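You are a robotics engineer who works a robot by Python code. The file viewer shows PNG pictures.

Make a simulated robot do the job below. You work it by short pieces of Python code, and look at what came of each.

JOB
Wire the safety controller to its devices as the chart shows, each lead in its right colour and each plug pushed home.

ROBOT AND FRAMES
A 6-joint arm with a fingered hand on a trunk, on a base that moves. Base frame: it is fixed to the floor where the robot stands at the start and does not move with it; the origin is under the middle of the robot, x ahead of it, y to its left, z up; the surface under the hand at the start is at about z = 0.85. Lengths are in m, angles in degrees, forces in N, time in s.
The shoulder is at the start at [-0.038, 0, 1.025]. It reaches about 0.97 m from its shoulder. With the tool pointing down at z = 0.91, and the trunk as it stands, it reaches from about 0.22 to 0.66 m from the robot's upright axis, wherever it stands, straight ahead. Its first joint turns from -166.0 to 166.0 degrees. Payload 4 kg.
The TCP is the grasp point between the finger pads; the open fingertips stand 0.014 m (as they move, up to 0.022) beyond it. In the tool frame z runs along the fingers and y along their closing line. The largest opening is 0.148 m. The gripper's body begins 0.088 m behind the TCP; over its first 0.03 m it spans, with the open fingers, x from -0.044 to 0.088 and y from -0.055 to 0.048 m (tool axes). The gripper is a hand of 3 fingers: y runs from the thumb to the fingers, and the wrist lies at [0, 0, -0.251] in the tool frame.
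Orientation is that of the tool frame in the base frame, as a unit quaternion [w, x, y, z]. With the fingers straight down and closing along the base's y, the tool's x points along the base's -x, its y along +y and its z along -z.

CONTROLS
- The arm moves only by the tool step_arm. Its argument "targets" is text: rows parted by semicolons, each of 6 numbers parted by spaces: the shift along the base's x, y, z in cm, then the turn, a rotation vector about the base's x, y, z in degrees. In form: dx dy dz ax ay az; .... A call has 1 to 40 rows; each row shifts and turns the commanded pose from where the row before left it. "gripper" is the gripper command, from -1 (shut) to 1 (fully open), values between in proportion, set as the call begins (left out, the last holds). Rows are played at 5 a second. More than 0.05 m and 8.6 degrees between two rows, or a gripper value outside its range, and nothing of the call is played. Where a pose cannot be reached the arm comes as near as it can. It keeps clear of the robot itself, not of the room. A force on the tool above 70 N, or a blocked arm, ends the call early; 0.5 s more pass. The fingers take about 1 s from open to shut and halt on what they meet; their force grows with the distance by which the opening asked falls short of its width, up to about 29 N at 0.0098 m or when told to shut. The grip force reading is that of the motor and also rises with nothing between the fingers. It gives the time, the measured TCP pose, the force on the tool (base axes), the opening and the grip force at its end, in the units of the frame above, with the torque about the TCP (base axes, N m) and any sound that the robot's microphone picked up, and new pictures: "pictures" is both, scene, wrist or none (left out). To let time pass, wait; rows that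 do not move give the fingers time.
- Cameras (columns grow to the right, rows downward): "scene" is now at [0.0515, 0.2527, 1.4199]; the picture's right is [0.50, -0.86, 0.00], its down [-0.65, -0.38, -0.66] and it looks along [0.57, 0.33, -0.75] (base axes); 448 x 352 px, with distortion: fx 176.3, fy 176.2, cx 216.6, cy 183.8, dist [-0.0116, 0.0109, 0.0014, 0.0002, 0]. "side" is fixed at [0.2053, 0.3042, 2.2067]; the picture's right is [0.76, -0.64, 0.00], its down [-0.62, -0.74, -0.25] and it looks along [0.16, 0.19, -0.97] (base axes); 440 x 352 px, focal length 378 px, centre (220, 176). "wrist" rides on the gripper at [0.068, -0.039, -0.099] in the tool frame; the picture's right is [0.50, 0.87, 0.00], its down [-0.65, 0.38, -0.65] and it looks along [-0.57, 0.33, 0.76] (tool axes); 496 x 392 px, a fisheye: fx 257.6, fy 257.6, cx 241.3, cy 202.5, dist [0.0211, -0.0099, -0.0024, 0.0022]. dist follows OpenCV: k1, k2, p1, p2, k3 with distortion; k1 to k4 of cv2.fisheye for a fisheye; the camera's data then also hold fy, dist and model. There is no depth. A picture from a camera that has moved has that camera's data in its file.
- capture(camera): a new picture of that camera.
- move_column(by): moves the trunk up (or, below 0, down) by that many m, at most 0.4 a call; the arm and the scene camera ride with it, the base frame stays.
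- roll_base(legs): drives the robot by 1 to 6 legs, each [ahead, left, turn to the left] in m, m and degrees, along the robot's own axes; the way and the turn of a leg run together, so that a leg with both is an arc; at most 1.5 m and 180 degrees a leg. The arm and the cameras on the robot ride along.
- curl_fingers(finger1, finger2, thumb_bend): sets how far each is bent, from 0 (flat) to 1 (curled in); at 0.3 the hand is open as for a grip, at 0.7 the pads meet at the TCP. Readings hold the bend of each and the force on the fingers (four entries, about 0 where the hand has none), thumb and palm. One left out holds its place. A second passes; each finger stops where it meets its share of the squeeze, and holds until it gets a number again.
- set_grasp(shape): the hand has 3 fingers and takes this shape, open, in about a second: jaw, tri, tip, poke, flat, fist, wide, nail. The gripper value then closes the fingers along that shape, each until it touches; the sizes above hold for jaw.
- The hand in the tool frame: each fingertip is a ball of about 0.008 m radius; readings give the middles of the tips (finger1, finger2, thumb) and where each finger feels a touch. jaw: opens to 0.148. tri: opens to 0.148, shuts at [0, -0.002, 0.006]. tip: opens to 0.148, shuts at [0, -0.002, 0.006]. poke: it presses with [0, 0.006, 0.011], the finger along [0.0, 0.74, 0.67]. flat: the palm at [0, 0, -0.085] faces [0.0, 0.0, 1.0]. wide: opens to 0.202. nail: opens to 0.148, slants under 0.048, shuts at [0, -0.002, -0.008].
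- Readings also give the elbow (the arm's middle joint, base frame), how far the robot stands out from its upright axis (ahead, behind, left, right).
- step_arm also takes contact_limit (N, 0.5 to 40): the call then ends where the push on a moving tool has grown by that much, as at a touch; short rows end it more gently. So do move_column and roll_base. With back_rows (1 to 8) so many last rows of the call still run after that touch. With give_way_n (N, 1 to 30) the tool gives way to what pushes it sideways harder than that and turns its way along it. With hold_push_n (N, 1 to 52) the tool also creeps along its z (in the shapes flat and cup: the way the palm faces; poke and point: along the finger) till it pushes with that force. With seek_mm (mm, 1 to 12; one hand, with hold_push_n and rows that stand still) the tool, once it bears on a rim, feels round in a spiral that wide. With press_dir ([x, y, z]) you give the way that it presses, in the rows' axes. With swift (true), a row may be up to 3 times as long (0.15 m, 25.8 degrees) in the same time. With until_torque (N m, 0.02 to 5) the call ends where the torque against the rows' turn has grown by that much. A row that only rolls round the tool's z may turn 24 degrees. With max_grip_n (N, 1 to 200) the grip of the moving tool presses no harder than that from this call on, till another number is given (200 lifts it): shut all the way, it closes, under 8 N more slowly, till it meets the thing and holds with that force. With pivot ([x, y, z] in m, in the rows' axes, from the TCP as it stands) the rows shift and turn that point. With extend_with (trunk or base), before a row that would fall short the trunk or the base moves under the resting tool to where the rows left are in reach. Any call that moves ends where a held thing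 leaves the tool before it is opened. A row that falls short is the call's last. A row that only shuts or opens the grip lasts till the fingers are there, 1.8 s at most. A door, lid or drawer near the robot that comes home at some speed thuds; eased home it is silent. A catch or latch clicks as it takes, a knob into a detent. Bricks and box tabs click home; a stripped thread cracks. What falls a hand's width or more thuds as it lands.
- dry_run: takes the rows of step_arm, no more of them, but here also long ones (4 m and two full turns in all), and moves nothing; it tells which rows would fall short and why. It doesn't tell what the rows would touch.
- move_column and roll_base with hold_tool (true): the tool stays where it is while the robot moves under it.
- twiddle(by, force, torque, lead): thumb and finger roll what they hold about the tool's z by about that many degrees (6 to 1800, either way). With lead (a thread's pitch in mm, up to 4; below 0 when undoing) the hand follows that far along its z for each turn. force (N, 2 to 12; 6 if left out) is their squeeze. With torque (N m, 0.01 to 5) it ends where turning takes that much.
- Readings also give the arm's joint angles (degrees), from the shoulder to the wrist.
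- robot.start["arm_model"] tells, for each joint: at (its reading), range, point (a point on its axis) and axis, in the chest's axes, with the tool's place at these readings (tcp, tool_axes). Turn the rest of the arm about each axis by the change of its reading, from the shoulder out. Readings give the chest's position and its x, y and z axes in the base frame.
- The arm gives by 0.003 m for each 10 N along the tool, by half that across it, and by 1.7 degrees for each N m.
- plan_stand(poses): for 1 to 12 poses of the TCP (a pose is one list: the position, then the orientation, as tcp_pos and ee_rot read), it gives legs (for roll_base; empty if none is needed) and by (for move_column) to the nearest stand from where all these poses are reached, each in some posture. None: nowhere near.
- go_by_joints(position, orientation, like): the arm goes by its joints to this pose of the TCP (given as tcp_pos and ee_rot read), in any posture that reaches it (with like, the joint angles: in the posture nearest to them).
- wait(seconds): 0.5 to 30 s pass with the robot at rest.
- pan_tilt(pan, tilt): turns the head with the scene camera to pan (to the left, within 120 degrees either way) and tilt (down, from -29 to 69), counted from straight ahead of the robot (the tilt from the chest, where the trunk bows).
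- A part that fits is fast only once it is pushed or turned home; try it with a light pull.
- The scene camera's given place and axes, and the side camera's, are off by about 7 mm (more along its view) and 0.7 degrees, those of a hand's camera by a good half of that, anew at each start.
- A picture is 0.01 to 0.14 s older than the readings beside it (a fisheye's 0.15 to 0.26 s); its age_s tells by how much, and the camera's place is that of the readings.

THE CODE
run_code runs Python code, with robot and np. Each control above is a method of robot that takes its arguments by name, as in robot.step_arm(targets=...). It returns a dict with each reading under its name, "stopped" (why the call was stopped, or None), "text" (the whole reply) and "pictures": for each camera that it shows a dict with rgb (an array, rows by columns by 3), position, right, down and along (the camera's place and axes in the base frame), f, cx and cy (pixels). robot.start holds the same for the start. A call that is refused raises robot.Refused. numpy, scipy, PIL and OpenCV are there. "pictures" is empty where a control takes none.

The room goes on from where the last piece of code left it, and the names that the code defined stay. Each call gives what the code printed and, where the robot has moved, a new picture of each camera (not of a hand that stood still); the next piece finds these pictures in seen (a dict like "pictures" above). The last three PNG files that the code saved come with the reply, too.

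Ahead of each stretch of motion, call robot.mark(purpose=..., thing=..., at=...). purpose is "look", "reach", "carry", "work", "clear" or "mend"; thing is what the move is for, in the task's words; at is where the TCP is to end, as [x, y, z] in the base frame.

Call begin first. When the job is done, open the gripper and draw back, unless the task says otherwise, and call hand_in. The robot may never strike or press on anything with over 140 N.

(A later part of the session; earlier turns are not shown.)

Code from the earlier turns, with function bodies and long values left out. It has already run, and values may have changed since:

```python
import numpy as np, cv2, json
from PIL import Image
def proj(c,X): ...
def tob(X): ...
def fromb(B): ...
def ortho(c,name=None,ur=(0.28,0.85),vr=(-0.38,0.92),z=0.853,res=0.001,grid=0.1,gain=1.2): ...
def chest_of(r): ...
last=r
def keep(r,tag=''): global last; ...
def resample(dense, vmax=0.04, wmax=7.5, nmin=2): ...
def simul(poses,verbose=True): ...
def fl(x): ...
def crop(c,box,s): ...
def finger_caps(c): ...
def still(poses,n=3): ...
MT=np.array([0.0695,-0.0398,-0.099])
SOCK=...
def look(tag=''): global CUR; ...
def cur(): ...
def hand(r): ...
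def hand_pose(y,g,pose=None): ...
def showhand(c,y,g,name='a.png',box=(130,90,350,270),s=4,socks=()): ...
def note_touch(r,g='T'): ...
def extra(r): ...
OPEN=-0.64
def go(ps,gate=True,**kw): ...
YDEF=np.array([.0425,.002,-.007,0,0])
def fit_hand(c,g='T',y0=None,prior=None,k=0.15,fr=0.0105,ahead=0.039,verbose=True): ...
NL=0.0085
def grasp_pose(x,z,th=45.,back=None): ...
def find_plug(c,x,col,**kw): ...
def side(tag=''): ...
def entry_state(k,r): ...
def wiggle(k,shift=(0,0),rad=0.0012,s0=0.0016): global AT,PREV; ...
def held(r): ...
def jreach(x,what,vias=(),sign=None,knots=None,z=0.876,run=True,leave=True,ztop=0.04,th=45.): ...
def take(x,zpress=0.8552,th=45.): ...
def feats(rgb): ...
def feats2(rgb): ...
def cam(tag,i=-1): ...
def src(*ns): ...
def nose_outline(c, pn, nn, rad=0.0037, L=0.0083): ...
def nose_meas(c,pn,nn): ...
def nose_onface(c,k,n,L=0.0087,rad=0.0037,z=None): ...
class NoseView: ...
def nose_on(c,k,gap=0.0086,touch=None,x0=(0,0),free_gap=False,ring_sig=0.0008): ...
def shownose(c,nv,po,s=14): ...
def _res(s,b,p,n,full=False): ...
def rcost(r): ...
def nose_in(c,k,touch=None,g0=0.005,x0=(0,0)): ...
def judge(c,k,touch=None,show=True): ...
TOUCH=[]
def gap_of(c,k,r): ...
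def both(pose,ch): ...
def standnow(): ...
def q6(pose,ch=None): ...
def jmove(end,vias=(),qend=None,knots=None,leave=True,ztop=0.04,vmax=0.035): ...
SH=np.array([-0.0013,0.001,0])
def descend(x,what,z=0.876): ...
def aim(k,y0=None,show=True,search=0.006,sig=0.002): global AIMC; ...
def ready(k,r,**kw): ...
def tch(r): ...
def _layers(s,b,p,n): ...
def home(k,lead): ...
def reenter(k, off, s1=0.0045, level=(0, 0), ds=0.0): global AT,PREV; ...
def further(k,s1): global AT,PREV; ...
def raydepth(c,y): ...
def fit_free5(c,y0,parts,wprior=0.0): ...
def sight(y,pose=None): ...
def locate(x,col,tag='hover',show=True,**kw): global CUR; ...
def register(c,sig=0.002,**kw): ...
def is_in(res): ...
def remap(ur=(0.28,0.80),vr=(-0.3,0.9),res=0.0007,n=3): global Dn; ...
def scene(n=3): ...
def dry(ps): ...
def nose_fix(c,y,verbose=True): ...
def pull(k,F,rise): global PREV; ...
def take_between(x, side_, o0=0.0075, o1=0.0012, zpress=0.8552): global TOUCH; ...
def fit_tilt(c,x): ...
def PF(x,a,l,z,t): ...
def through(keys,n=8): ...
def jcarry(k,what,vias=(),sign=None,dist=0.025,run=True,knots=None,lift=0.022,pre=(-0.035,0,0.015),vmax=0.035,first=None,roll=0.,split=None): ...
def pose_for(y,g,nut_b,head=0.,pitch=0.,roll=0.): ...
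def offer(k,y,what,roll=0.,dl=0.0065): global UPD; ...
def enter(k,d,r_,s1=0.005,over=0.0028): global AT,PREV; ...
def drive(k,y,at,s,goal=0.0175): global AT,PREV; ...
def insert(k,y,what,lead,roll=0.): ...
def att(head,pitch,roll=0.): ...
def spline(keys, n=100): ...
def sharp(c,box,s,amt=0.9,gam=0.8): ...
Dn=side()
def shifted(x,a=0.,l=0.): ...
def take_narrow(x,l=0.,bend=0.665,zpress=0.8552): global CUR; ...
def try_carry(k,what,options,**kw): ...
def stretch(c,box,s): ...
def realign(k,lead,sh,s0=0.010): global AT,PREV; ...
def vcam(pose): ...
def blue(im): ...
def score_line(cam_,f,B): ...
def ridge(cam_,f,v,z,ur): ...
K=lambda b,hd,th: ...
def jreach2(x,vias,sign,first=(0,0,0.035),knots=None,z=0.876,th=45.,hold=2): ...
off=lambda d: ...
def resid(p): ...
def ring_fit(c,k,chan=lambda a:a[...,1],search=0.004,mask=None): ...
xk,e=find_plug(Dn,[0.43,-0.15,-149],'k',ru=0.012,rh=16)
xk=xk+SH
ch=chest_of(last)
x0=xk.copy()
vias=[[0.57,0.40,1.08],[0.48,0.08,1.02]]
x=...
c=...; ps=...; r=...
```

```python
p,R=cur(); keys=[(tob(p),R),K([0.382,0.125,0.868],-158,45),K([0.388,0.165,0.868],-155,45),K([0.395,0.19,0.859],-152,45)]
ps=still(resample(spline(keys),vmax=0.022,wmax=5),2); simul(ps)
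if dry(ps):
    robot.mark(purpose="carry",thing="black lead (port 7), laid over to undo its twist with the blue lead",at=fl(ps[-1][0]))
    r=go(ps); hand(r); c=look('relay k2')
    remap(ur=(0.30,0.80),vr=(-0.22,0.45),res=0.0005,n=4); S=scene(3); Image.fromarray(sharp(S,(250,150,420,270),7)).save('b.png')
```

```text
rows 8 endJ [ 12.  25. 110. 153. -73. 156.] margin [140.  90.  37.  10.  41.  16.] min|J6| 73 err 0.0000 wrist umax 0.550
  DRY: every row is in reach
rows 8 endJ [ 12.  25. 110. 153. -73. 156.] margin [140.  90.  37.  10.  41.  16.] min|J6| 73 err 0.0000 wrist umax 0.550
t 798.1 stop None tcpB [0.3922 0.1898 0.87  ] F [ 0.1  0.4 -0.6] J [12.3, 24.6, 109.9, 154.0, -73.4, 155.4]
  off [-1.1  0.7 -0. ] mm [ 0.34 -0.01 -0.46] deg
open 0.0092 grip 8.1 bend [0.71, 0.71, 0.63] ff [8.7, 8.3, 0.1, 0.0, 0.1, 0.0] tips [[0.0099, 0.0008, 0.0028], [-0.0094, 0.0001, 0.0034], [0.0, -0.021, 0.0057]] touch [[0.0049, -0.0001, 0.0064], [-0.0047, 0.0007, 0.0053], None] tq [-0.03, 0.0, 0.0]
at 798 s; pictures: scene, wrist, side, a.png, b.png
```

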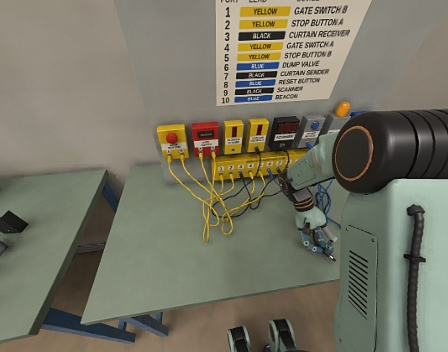

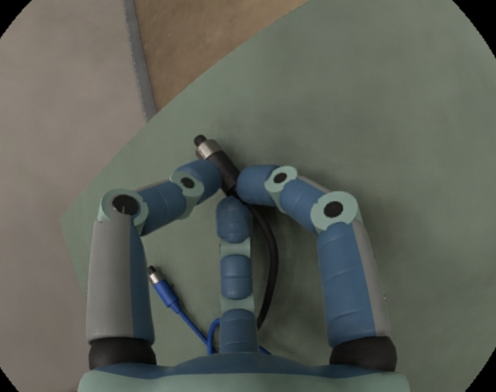

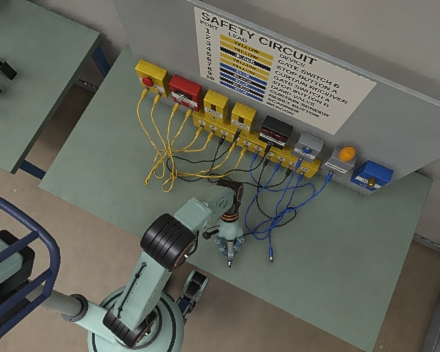

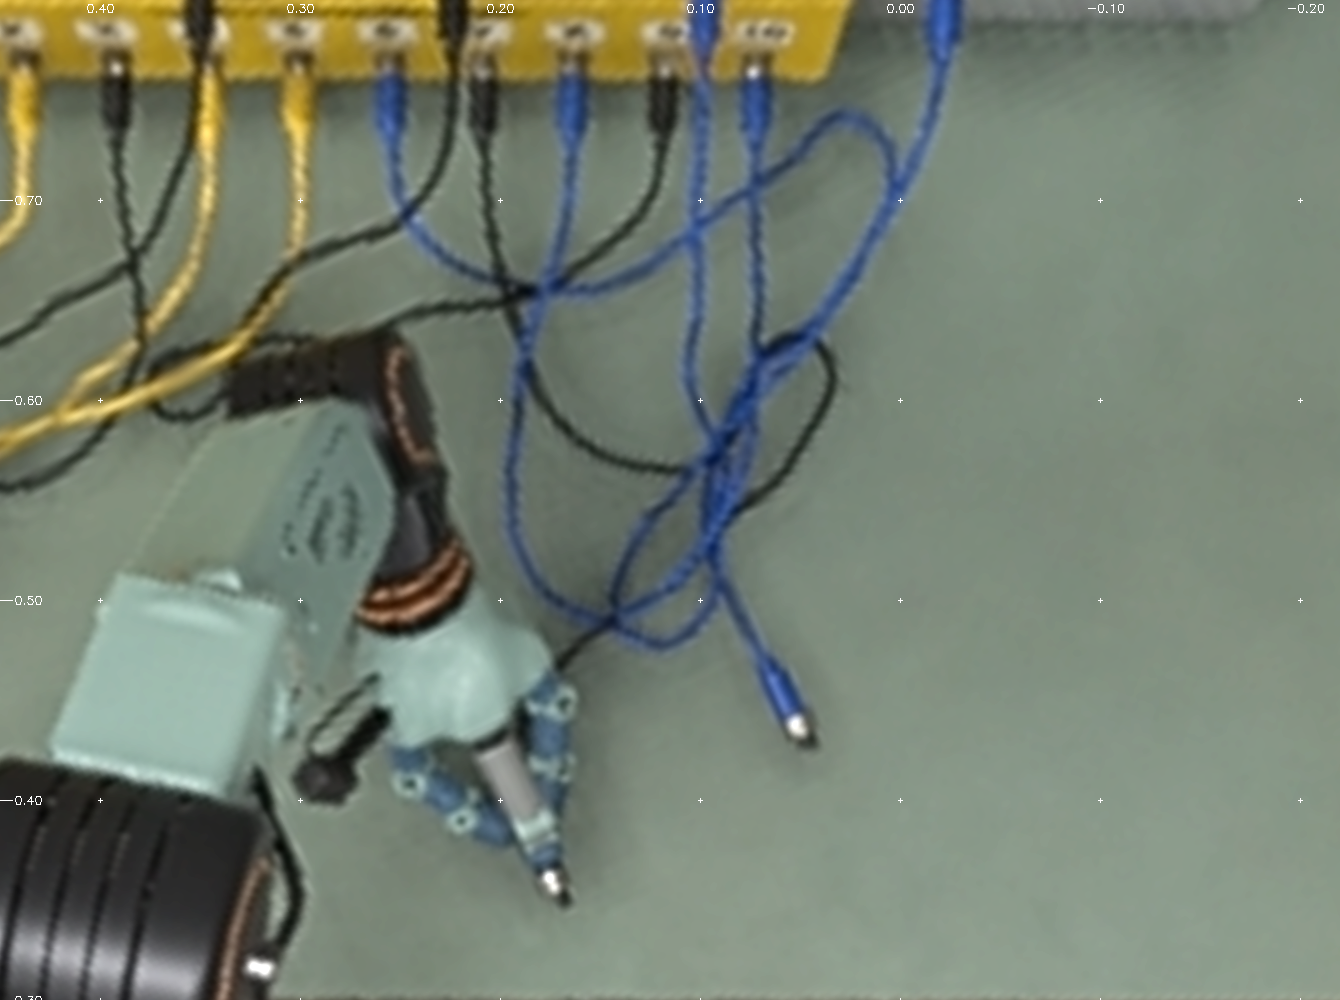

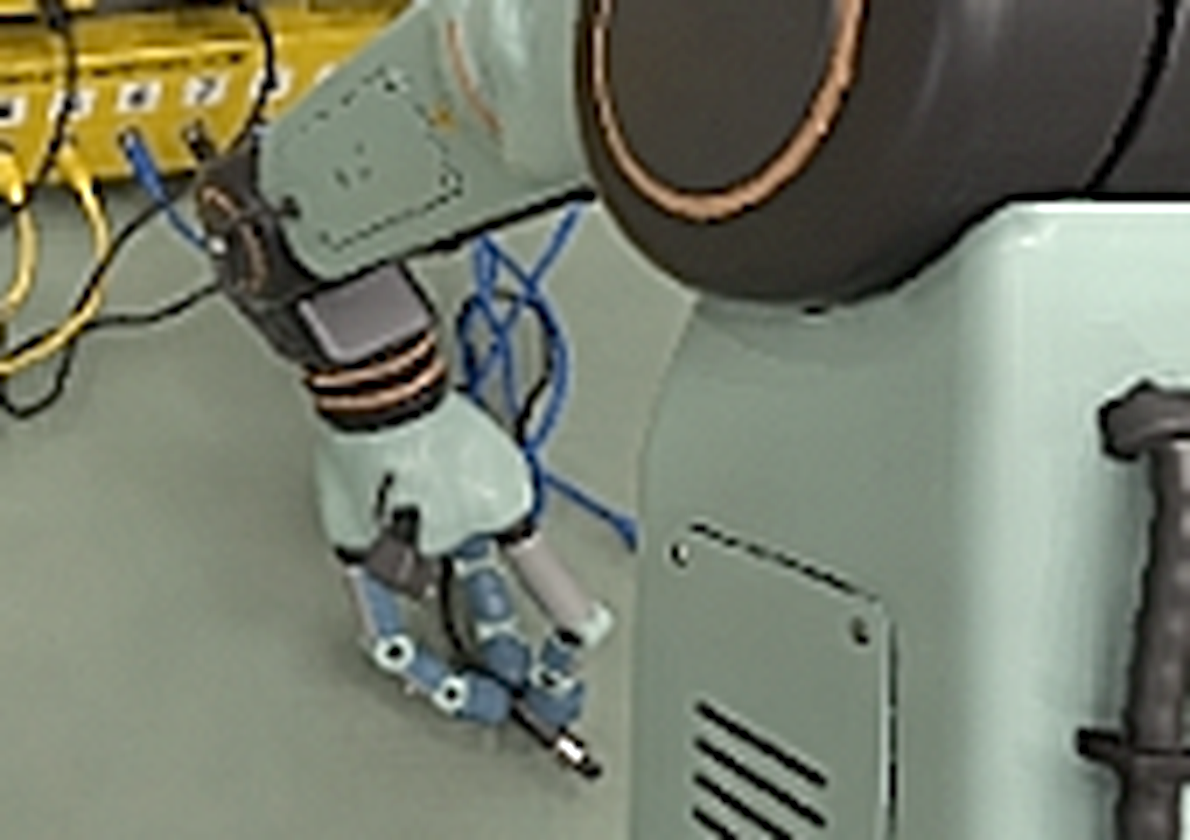

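```python
x0,e=find_plug(Dn,[0.453,0.06,-153],'b',ru=0.01,rh=16); x0=x0+SH; print(x0,e,both(grasp_pose(x0,0.876),ch))
ps=jreach2(x0,[[0.41,0.14,0.94]],1,first=(0,0,0.03),hold=1)
if dry(ps):
    robot.mark(purpose="reach",thing="blue lead (port 6)",at=fl(grasp_pose(x0,0.857)[0]))
    r=go(ps,gripper=OPEN)
    if not extra(r): x=locate(x0,'b',ru=.012,rh=16)
    ortho(side(),'b.png',ur=(0.30,0.80),vr=(-0.22,0.45),z=0.855,res=0.0006,gain=1.35)
```

```text
[   0.4507    0.0598 -152.3741] 0.018401441110971382 [23, 36, 84, -30, 82, -39] | [150, -82, 141] 
  clearance palm, wrist, camera, thumb [0.159 0.072 0.253 0.293] lowest tcp 0.869
  head/pitch/roll [(-152, 0, 0), (-154, -2, 2), (-152, 0, 0), (-152, 0, 0)]
rows 13 endJ [ 23.  36.  85. 150. -82. 142.] margin [141.  82.  37.  10.  31.  17.] min|J6| 73 err 0.0000 wrist umax 0.623
  DRY: every row is in reach
rows 13 endJ [ 23.  36.  85. 150. -82. 142.] margin [141.  82.  37.  10.  31.  17.] min|J6| 73 err 0.0000 wrist umax 0.623
t 800.8 stop None tcpB [0.465  0.0702 0.8889] F [-0.1 -0.2  0.2] J [22.5, 35.3, 85.3, 149.8, -81.9, 142.3]
  off [-1.2  2.3  1.9] mm [-0.65 -0.01  0.08] deg
  plug [   0.4521    0.0584 -152.4417] e 0.022 dz -0.1 tips rel [[-41.4, -22.6, 18.6], [-41.1, 15.9, 19.6]]
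at 801 s; pictures: scene, wrist, side, a.png, b.png
```

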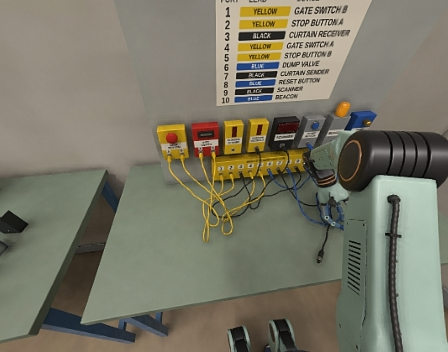

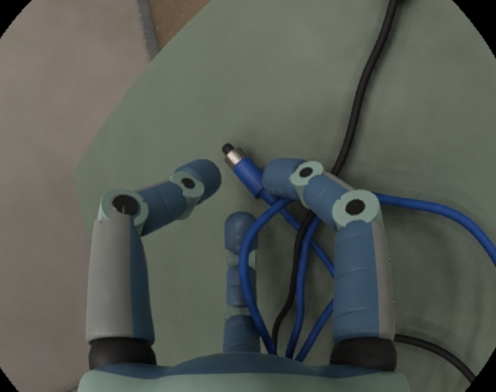

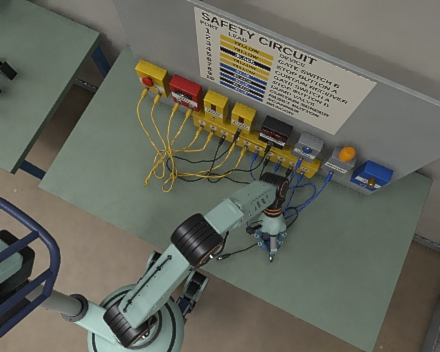

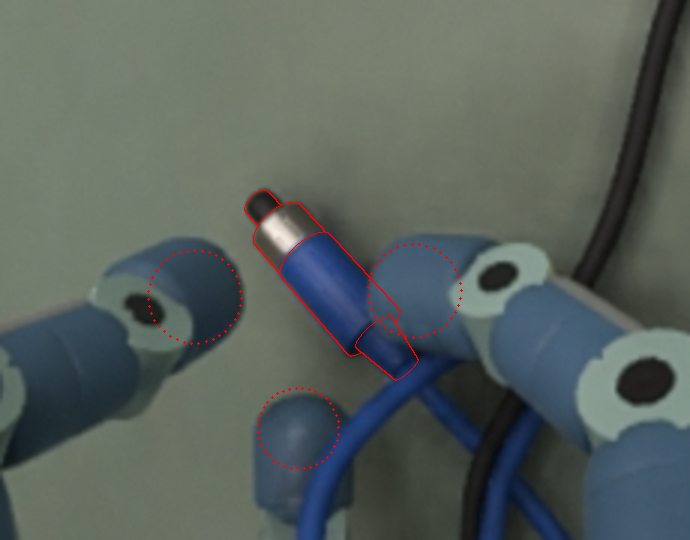

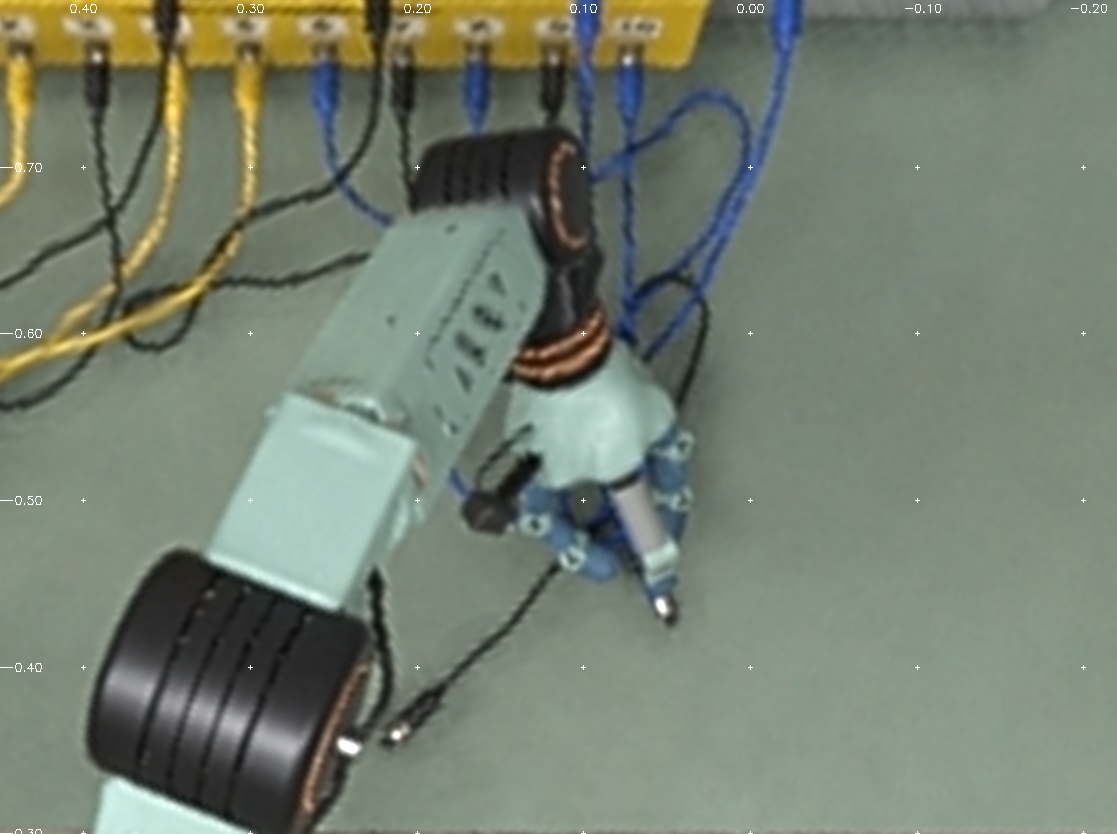

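```python
r=take(x); print(held(r)); c=look('took bC2'); Image.fromarray(sharp(c,(150,110,400,392),4)).save('a.png')
what='blue lead (port 6) to the dump valve'
for ro in(0,-15,-25,15): print(ro,both(pose_for(YDEF,'T',SOCK['dump']+[-0.025-NL,0,0.001],roll=ro),ch),both(pose_for(YDEF,'T',SOCK['dump']+[0.008-NL,0,0.001],roll=ro),ch))
```

```text
t 802.5 stop None tcpB [0.4677 0.0683 0.8686] F [0.2 0.7 8. ] J [22.8, 37.6, 84.3, 150.6, -80.5, 141.8]
  off [0.  1.8 2.4] mm [ 0.56 -0.31  0.12] deg
  pressed [0.0, 2.6] stop None
open 0.0067 grip 6.7 bend [0.73, 0.68, 0.63] ff [7.0, 6.3, 0.0, 0.0, 0.0, 0.0] tips [[0.0038, 0.0001, 0.0019], [-0.0136, 0.0031, 0.0051], [0.0, -0.021, 0.0057]] touch [[0.0004, 0.0019, 0.0087], [-0.0061, 0.0022, 0.0058], None] tq [0.01, 0.0, 0.02]
True
0 [52, 36, 61, 53, 55, 107] | [-127, -55, -73]  [49, 41, 52, 50, 56, 113] | [-130, -56, -67] 
-15 [49, 30, 73, 53, 39, 95] | [-127, -39, -85]  [46, 33, 66, 48, 39, 102] | [-132, -39, -78] 
-25 [46, 26, 80, 56, 28, 85] | [-124, -28, -95]  [44, 30, 73, 49, 28, 93] | [-131, -28, -87] 
15 [54, 45, 46, 56, 70, 119] | [-124, -70, -61]  [52, 52, 33, 53, 72, 127] | [-127, -72, -53]
at 804 s; pictures: scene, wrist, side, a.png
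```

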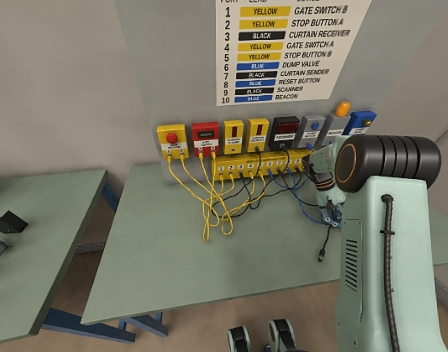

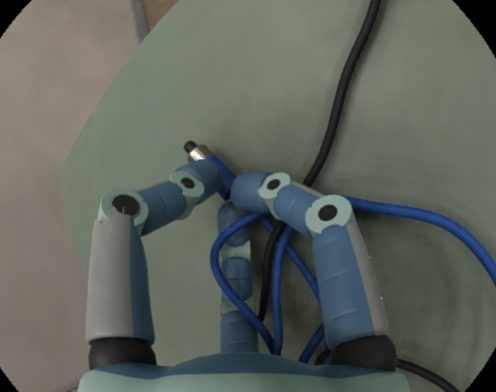

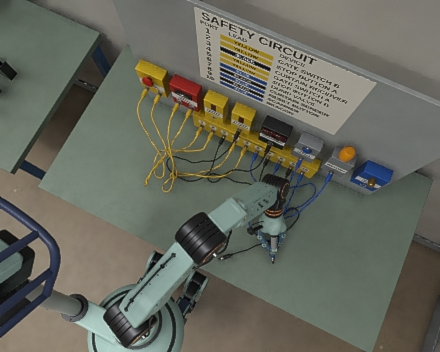

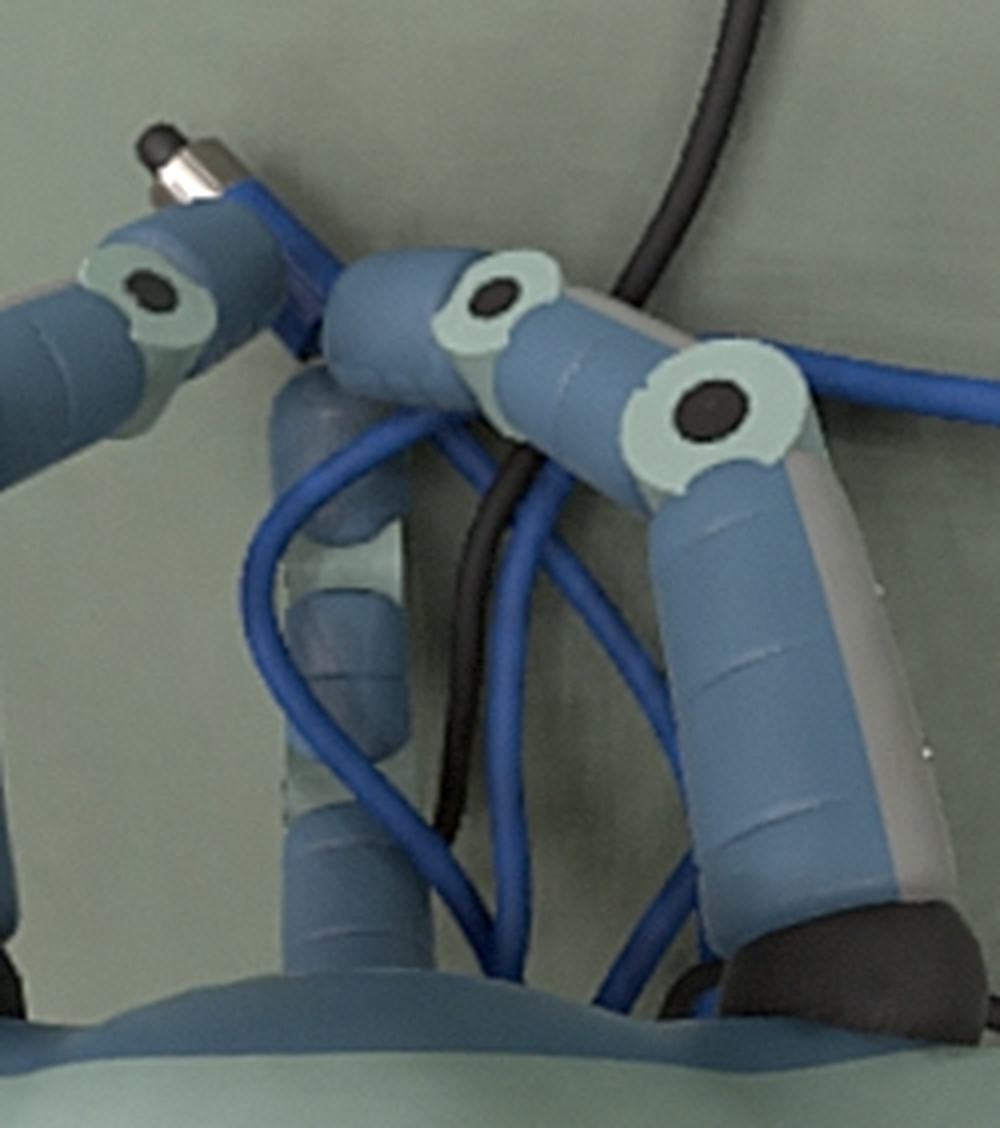

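```python
r=keep(robot.wait(seconds=0.5)); hand(r); print(tob(r['mean force'])); TOUCH.clear(); note_touch(r)
c=look('took bC2'); yy=fit_hand(c,'T',None); showhand(c,yy,'T','a.png',box=(150,110,310,250),s=6,socks=[])
pn,nn=hand_pose(yy,'T'); print(tob(pn),tob(nn)); print([tob(c['tcp']+c['R']@t).round(4) for t in np.array(r['fingertips'])])
```

```text
open 0.0067 grip 7.1 bend [0.73, 0.68, 0.63] ff [7.3, 6.5, 0.1, 0.1, 0.0, 0.0] tips [[0.0038, 0.0001, 0.0019], [-0.0136, 0.0031, 0.0051], [0.0, -0.021, 0.0057]] touch [[-0.0002, 0.0023, 0.0089], [-0.0069, 0.0034, 0.0067], None] tq [0.01, 0.01, -0.02]
[0.6912 0.0685 0.05  ]
  in hand: nut [44.8  6.5 -5.2] yaw,pitch [3.3 3.8] ahead of touch 41.3 axis off touch [ 0.6 -0.4] tip [53.3  7.  -4.6] e 0.020
[0.4316 0.0404 0.8619] [-0.8553 -0.5146  0.0593]
[array([0.4654, 0.0698, 0.8661]), array([0.4734, 0.0543, 0.8616]), array([0.4515, 0.0581, 0.8782])]
at 804 s; pictures: scene, wrist, side, a.png
```

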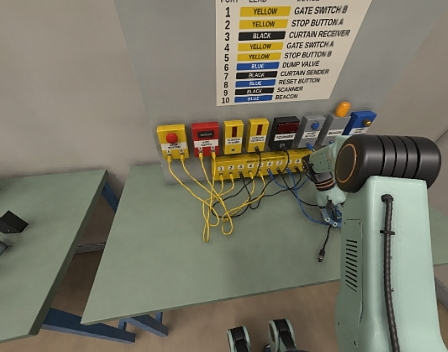

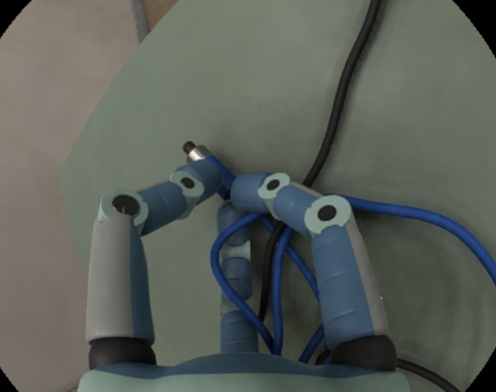

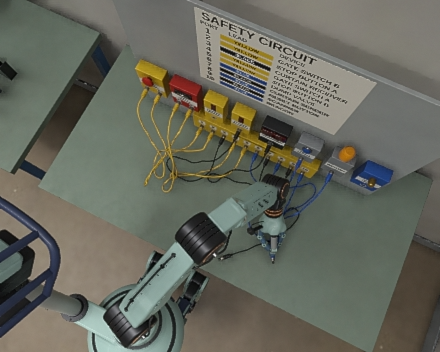

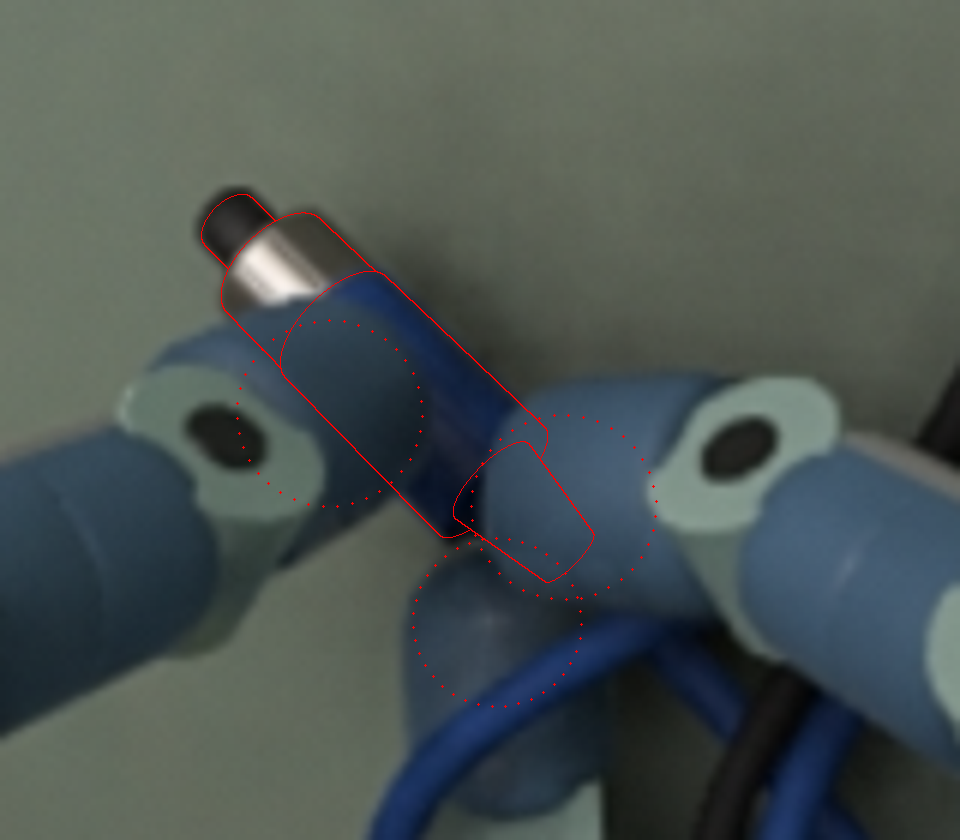

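```python
p,R=cur(); keys=[(tob(p),R),K([0.457,0.045,0.864],-146,45),K([0.452,0.015,0.8585],-138,45)]
ps=still(resample(spline(keys),vmax=0.018,wmax=5),2)
robot.mark(purpose="mend",thing="blue lead (port 6), pinched anew clear of the loops",at=fl(ps[-1][0]))
r=go(ps); hand(r); print(tob(r['mean force']))
cu=cur(); r=keep(robot.curl_fingers(finger1=0.645,finger2=0.645)); hand(r)
x=locate(np.array([0.437,-0.002,-135.]),'b',ru=.012,rh=20)
```

```text
rows 7 endJ [ 26.  34.  93. 140. -69. 135.] margin [138.  81.  54.  15.  36.  31.] min|J6| 69 err 0.0000 wrist umax 0.619
t 805.5 stop None tcpB [0.4511 0.0138 0.8689] F [-0.4  1.1  1.1] J [26.0, 34.0, 92.6, 140.2, -68.7, 134.9]
  off [ 0.5  0.1 -0.6] mm [-0.07 -0.07 -0.03] deg
open 0.0068 grip 7.8 bend [0.73, 0.68, 0.63] ff [7.8, 6.9, 0.1, 0.1, 0.0, 0.1] tips [[0.0038, 0.0001, 0.0019], [-0.0126, 0.0026, 0.0049], [0.0, -0.021, 0.0057]] touch [[0.0002, 0.0023, 0.009], [-0.0065, 0.0034, 0.007], None] tq [-0.01, 0.0, 0.01]
[ 0.5242  0.112  -0.08  ]
open 0.019 grip 1.6 bend [0.65, 0.66, 0.63] ff [2.0, 1.9, 0.0, 0.0, 0.0, 0.0] tips [[0.0155, 0.009, 0.0057], [-0.0135, 0.009, 0.0056], [0.0, -0.021, 0.0057]] touch [[0.0112, 0.0105, 0.0135], [-0.0086, 0.0117, 0.0151], None] tq [0.02, 0.01, 0.01]
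  plug [   0.4388    0.0063 -138.4998] e 0.021 dz -0.1 tips rel [[-36.8, -13.2, 2.1], [-37.3, 15.8, 2.2]]
at 807 s; pictures: scene, wrist, side, a.png
```

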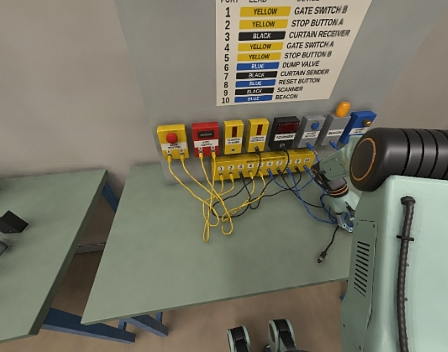

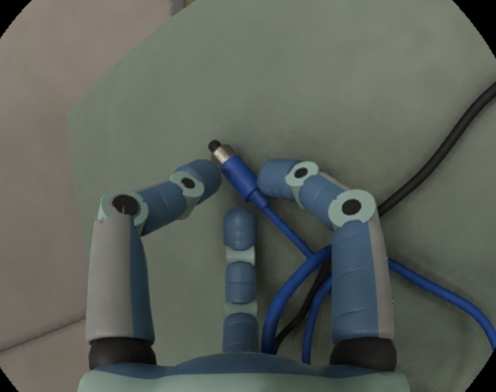

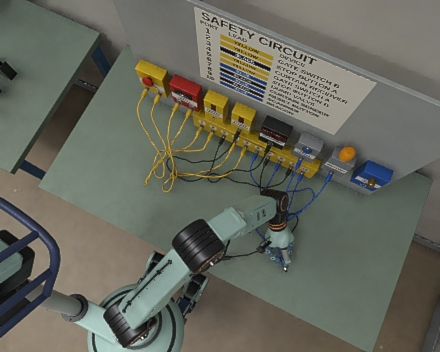

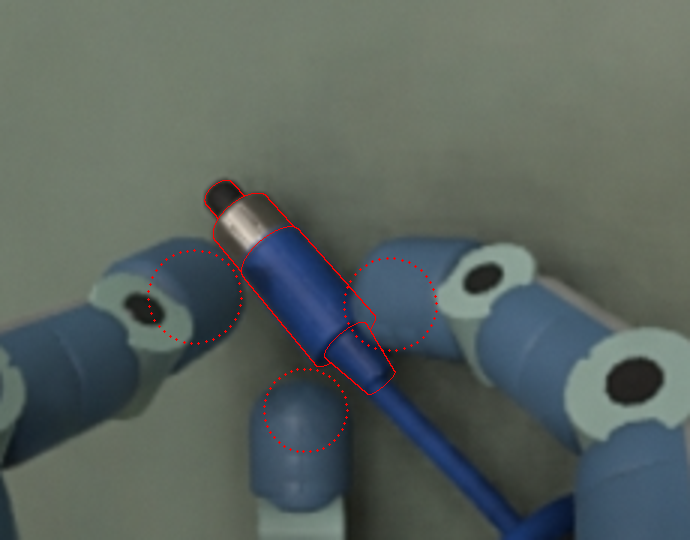

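```python
r=take(shifted(x,-0.001,0)); print(held(r))
for vias in ([[0.46,-0.04,0.93],[0.54,-0.11,1.03]],):
    for ro in(-25.,-15.):
        ps=jcarry('dump',what,vias=vias,sign=1,run=False,roll=ro,vmax=0.028,first=[-0.004,-0.008,0.02]); dry(ps)
```

```text
t 808.7 stop None tcpB [0.452  0.0171 0.8684] F [ 0.9 -1.  11.2] J [25.6, 33.9, 92.6, 140.5, -68.8, 135.7]
  off [-0.6 -1.5  2.2] mm [-0.51 -0.52 -0.17] deg
  pressed [4.6, 6.6] stop None
open 0.0104 grip 3.1 bend [0.69, 0.71, 0.63] ff [3.1, 3.0, 0.0, 0.0, 0.0, 0.0] tips [[0.0124, 0.0009, 0.0037], [-0.0076, 0.0016, 0.0029], [0.0, -0.021, 0.0057]] touch [[0.0075, 0.0011, 0.006], [-0.0011, 0.0024, 0.0064], None] tq [0.01, 0.01, -0.02]
open 0.0096 grip 9.5 bend [0.7, 0.72, 0.63] ff [10.1, 9.0, 0.0, 0.0, 0.0, 0.0] tips [[0.0106, -0.0007, 0.0044], [-0.0065, 0.0, 0.0028], [0.0, -0.021, 0.0057]] touch [[0.0073, 0.0003, 0.0068], [-0.0019, -0.0001, 0.0059], None] tq [0.01, -0.01, -0.02]
True
  clearance palm, wrist, camera, thumb [0.096 0.115 0.091 0.049] lowest tcp 0.876
  head/pitch/roll [(-138, 0, 0), (-121, 0, 2), (-102, 2, 4), (-83, 6, 3), (-64, 9, 0), (-45, 9, -7), (-26, 8, -14), (-8, 3, -22), (0, 0, -24), (0, 0, -24)]
rows 28 endJ [46. 26. 80. 56. 28. 84.] margin [118.  85.  38.  23.  46.  38.] min|J6| 2 err 0.0000 wrist umax 0.581
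  DRY: every row is in reach
  clearance palm, wrist, camera, thumb [0.096 0.115 0.091 0.049] lowest tcp 0.876
  head/pitch/roll [(-138, 0, 0), (-121, 0, 4), (-102, 1, 7), (-84, 4, 8), (-65, 8, 5), (-45, 8, 0), (-26, 7, -5), (-8, 3, -12), (0, 0, -14), (0, 0, -14)]
rows 28 endJ [49. 29. 73. 53. 39. 95.] margin [115.  85.  37.  23.  46.  38.] min|J6| 1 err 0.0000 wrist umax 0.581
  DRY: every row is in reach
at 811 s; pictures: scene, wrist, side
```

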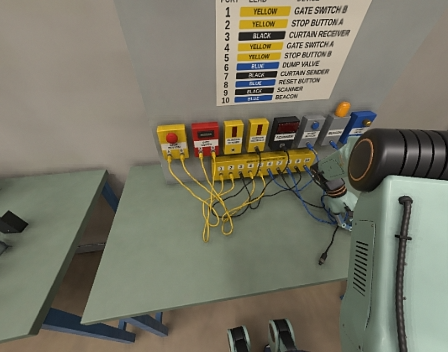

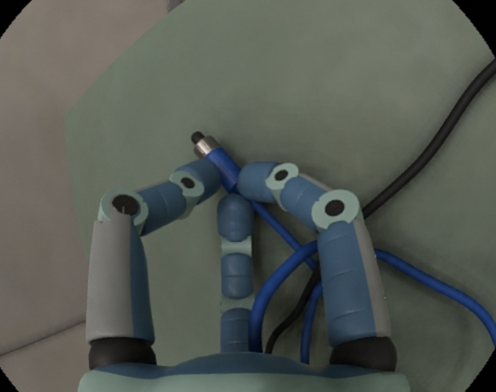

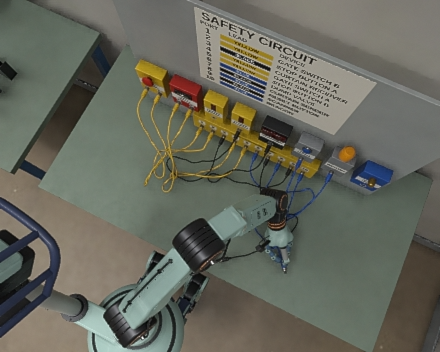

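```python
vias=[[0.468,-0.07,0.905],[0.525,-0.135,0.975],[0.595,-0.122,1.04]]
r=try_carry('dump',what,[(vias,None)],sign=1,roll=-25.,vmax=0.026,first=[-0.002,-0.012,0.014],pre=(-0.03,-0.005,0.01))
print(tob(r['mean force']))
if not extra(r): y,r=ready('dump',r)
ortho(side(),'b.png',ur=(0.30,0.80),vr=(-0.22,0.45),z=0.855,res=0.0006,gain=1.35);
```

```text
clearance palm, wrist, camera, thumb [0.096 0.114 0.091 0.049] lowest tcp 0.873
  head/pitch/roll [(-138, 0, 0), (-121, 0, 2), (-102, 2, 2), (-83, 5, 1), (-64, 7, -2), (-45, 9, -7), (-26, 7, -15), (-8, 3, -22), (0, 0, -24), (0, 0, -24)]
rows 28 endJ [46. 26. 80. 56. 28. 84.] margin [117.  84.  44.  23.  46.  38.] min|J6| 1 err 0.0000 wrist umax 0.582
  DRY: every row is in reach
  clearance palm, wrist, camera, thumb [0.096 0.114 0.091 0.049] lowest tcp 0.873
  head/pitch/roll [(-138, 0, 0), (-121, 0, 2), (-102, 2, 2), (-83, 5, 1), (-64, 7, -2), (-45, 9, -7), (-26, 7, -15), (-8, 3, -22), (0, 0, -24), (0, 0, -24)]
rows 28 endJ [46. 26. 80. 56. 28. 84.] margin [117.  84.  44.  23.  46.  38.] min|J6| 1 err 0.0000 wrist umax 0.582
t 816.5 stop None tcpB [ 0.6765 -0.0947  1.0481] F [-0.   0.7 -0.8] J [46.1, 26.0, 80.7, 57.2, 27.0, 83.8]
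  off [0.8 2.1 0.2] mm [-0.25 -0.38 -0.19] deg
open 0.0096 grip 10.3 bend [0.7, 0.72, 0.63] ff [9.9, 10.2, 0.0, 0.1, 0.5, 0.0] tips [[0.011, 0.0013, 0.0038], [-0.0061, -0.0014, 0.0022], [0.0, -0.021, 0.0057]] touch [[0.0076, 0.0001, 0.0095], [-0.0008, 0.0007, 0.0083], [0.0021, -0.0169, 0.0111]] tq [0.0, 0.03, 0.01]
[-0.1494  0.4424 -0.45  ]
  panel shift [-2.4 -0.2 -1.3] {'dump': 0.0}
  in hand: nut [42.9 -4.4 -1.8] yaw,pitch [-5.6  8.1] ahead of touch 36.8 axis off touch [ 2.6 -0.5] tip [51.2 -5.2 -0.6] e 0.021
  nose off px [-0.08 -0.47  0.06] -> mm side, along [-0.14  0.27] n 25 res 0.34
  y [43.1 -4.5 -1.8] [-5.8  8. ] tip-socket [-23.9   0.3  13.6] dir [ 0.984 -0.036  0.175] nut-tips [41.  -2.   0.3]
at 817 s; pictures: scene, wrist, side, a.png, b.png
```

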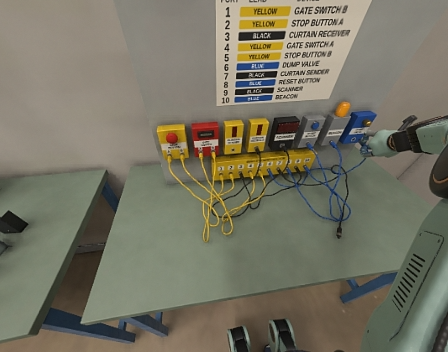

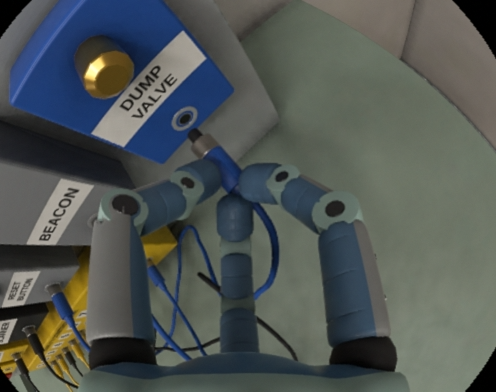

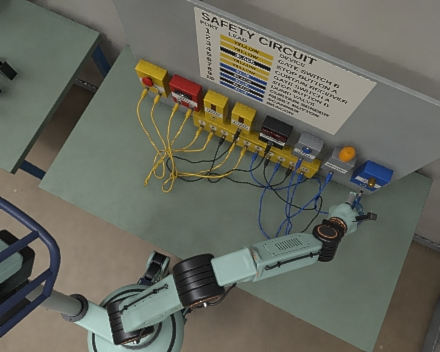

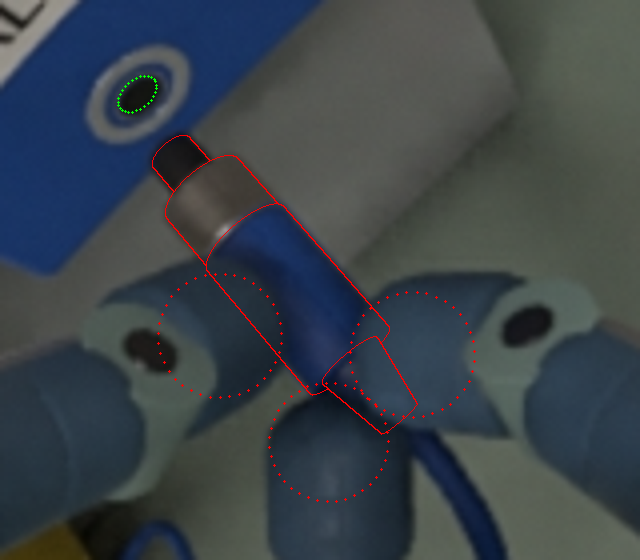

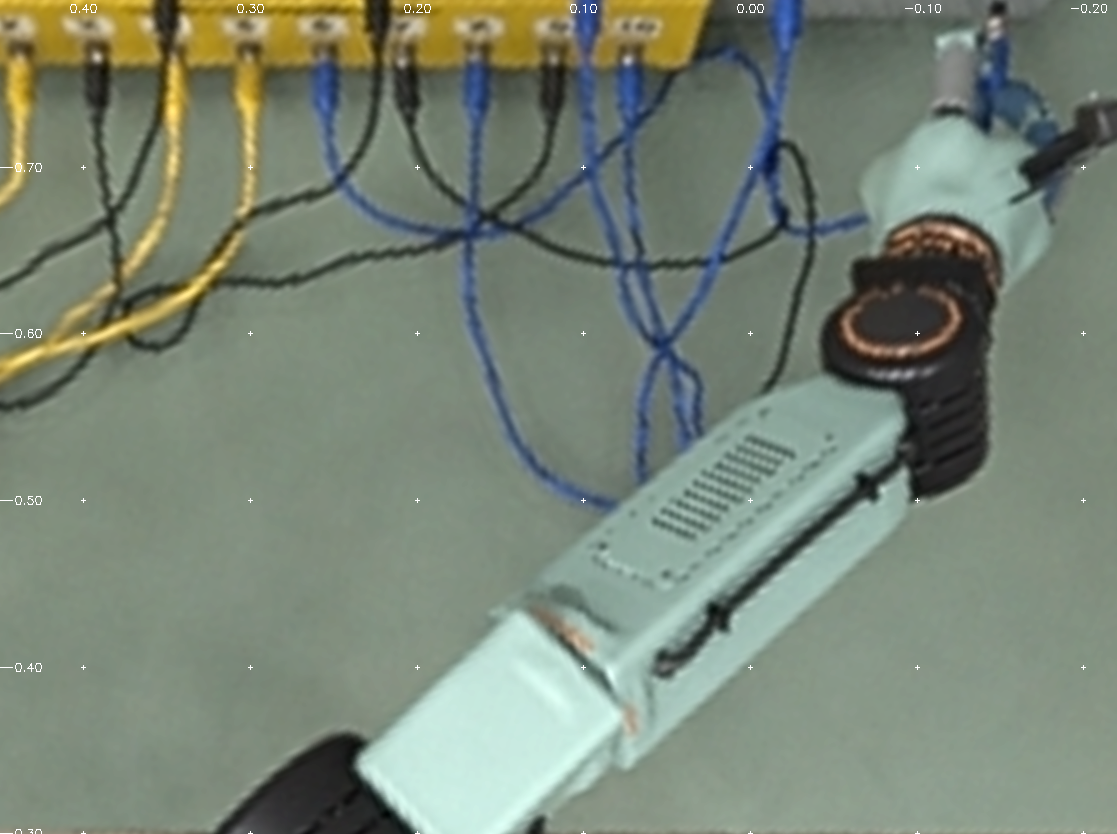

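```python
c=AIMC; th=np.linspace(0,2*np.pi,40)
def knob(dz,rad,h): return np.vstack([SOCK['dump']+np.c_[np.full(40,-a),rad*np.cos(th),dz+rad*np.sin(th)] for a in np.linspace(0,h,6)])
KB=knob(0.077,0.0125,0.026); box=(50,10,170,130); s=6; im=crop(c,box,s).copy()
for a in proj(c,fromb(KB[[*range(40),*range(200,240)]])): cv2.circle(im,(int((a[0]-box[0]+.5)*s),int((a[1]-box[1]+.5)*s)),2,(255,0,0),-1)
Image.fromarray(im).save('a.png')
caps=[(c['R'].T@(a-c['tcp']),c['R'].T@(b-c['tcp'])) for a,b in finger_caps(c)]
for ro in(-25,-32,-40):
    p,R=pose_for(y,'T',SOCK['dump']+[0.005,0,0.004],roll=ro); dm=[]; um=[]
    for a,b in caps:
        P=np.array([tob(p+R@(a+(b-a)*t)) for t in np.linspace(0,1,12)]); dm.append(np.linalg.norm(P[:,None]-KB[None],axis=2).min()-0.0105); um.append(SOCK['dump'][0]-P[:,0].max()-0.0105)
    pc=tob(p+R@MT); print(ro,'knob',np.round(dm,3),'face',np.round(min(um),3),'camera',(pc-SOCK['dump']).round(3),round(np.linalg.norm(KB-pc,axis=1).min()-0.028,3),both((p,R),ch))
```

```text
-25 knob [0.04  0.039 0.046 0.049 0.055 0.072 0.019 0.008 0.008] face 0.007 camera [-0.058 -0.02   0.134] 0.03 [43, 34, 61, 28, 40, 111] | [-152, -40, -69] 
-32 knob [0.038 0.038 0.043 0.05  0.058 0.076 0.023 0.016 0.017] face 0.007 camera [-0.058 -0.004  0.136] 0.029 [41, 31, 67, 23, 31, 111] | [-157, -31, -69] 
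-40 knob [0.036 0.036 0.041 0.051 0.06  0.08  0.028 0.025 0.026] face 0.007 camera [-0.058  0.015  0.135] 0.029 [39, 29, 73, 15, 21, 114] | [-165, -21, -66]
at 817 s; pictures: a.png
```

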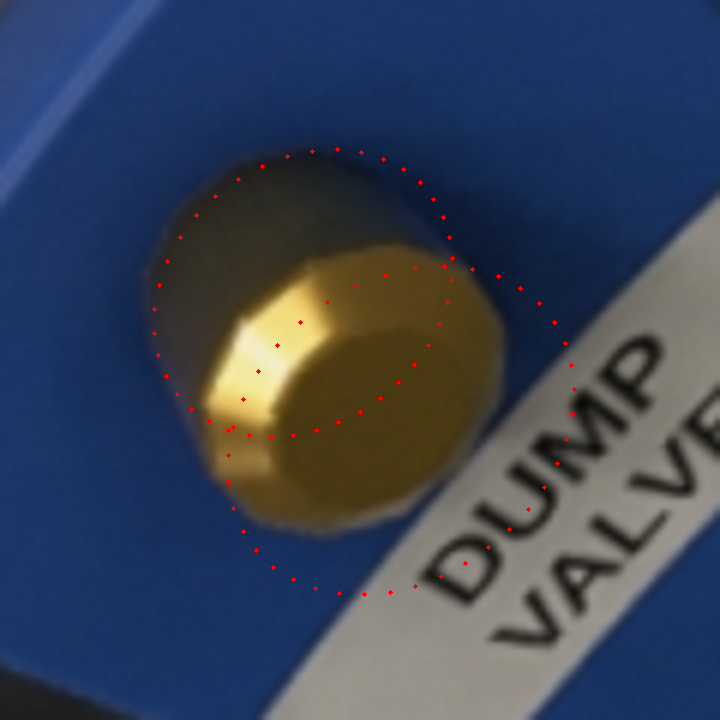

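```python
d,d2,r_=offer('dump',y,what,roll=-32.); hand(last)
c=cam('offer dump'); showhand(c,y,'T','a.png',box=(150,95,310,235),s=4,socks=[SOCK['dump']]); print(ring_fit(c,'dump',chan=lambda a:a[...,0],search=0.003))
```

```text
rows 10 endJ [ 42.  29.  71.  26.  30. 107.] margin [118.  89.  67. 109.  85.  65.] min|J6| 27 err 0.0000 wrist umax 0.547
t 818.6 stop None tcpB [ 0.6965 -0.0975  1.0483] F [-0.3  1.1 -1.1] J [41.9, 29.2, 70.7, 25.5, 29.7, 107.4]
  off [-0.6 -0.7 -0.4] mm [-0.25  0.14  0.2 ] deg
  F [-0.6  1.3 -1.3]
  panel shift [-2.2 -0.2 -1.3] {}
  tip-socket [-3.3  0.2  3.8] off the sight line: by the earlier fit [ 0.39 -2.34] seen now [-4.69  5.58] ring [ 0.7 -4.4] cost 0.240
open 0.0104 grip 10.5 bend [0.7, 0.72, 0.63] ff [10.1, 11.0, 0.0, 0.0, 0.5, 0.0] tips [[0.0096, 0.0021, 0.0039], [-0.0057, -0.002, 0.0021], [0.0, -0.021, 0.0057]] touch [[0.0083, -0.0003, 0.01], [-0.002, 0.0011, 0.0079], [0.0025, -0.0195, 0.0128]] tq [0.02, -0.02, -0.01]
(np.float64(40.2354423551083), np.float64(-9.999999999999972e-05), np.float64(-0.0024))
at 819 s; pictures: scene, wrist, side, c.png, a.png
```

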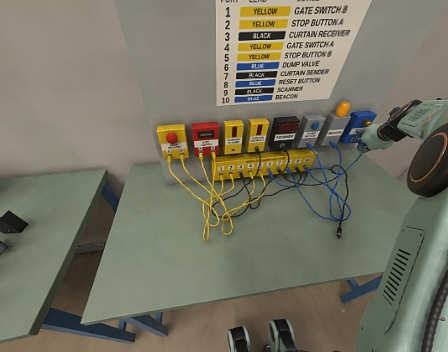

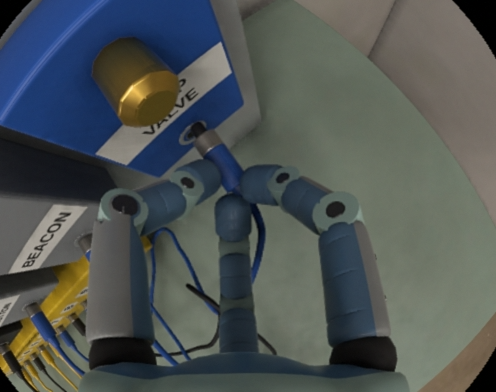

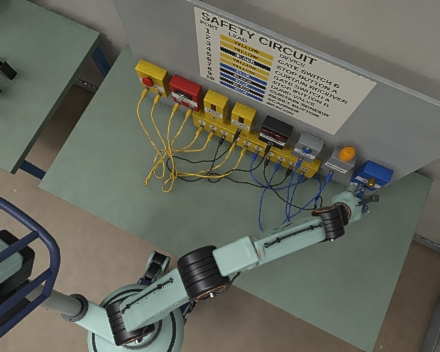

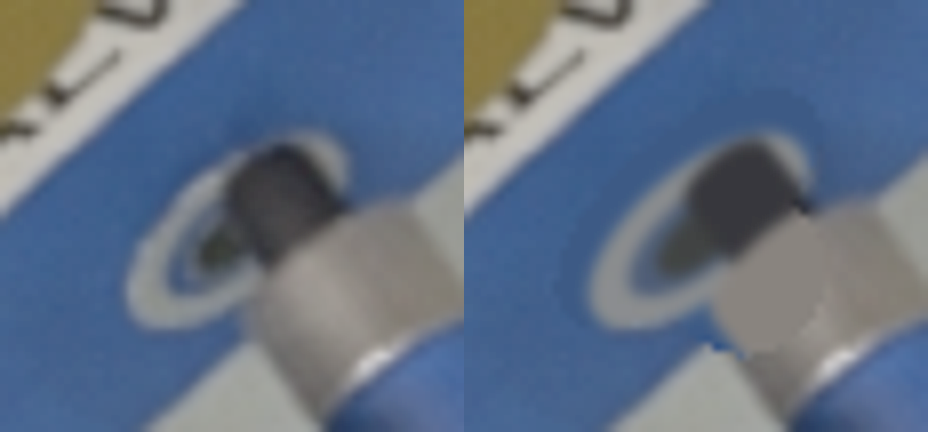

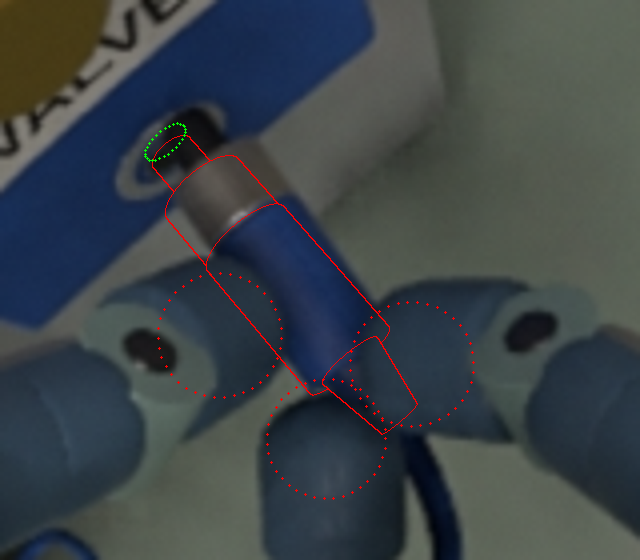

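```python
S=scene(5); Image.fromarray(sharp(S,(260,110,400,250),8)).save('b.png')
remap(ur=(0.38,0.80),vr=(-0.18,0.32),res=0.0004,n=5)
c=look('dump tension'); Image.fromarray(sharp(c,(100,180,330,392),5)).save('c.png')
r=keep(robot.wait(seconds=0.5)); print(tob(r['mean force'])); hand(r)
```

```text
[-0.7175  1.2194 -1.36  ]
open 0.0104 grip 10.5 bend [0.7, 0.72, 0.63] ff [10.0, 10.8, 0.0, 0.0, 0.6, 0.1] tips [[0.0096, 0.0021, 0.0039], [-0.0057, -0.002, 0.0021], [0.0, -0.021, 0.0057]] touch [[0.0082, 0.0004, 0.0096], [-0.002, 0.0013, 0.0077], [0.0035, -0.0191, 0.0124]] tq [0.01, -0.03, -0.02]
at 819 s; pictures: scene, wrist, side, b.png, a.png, c.png
```

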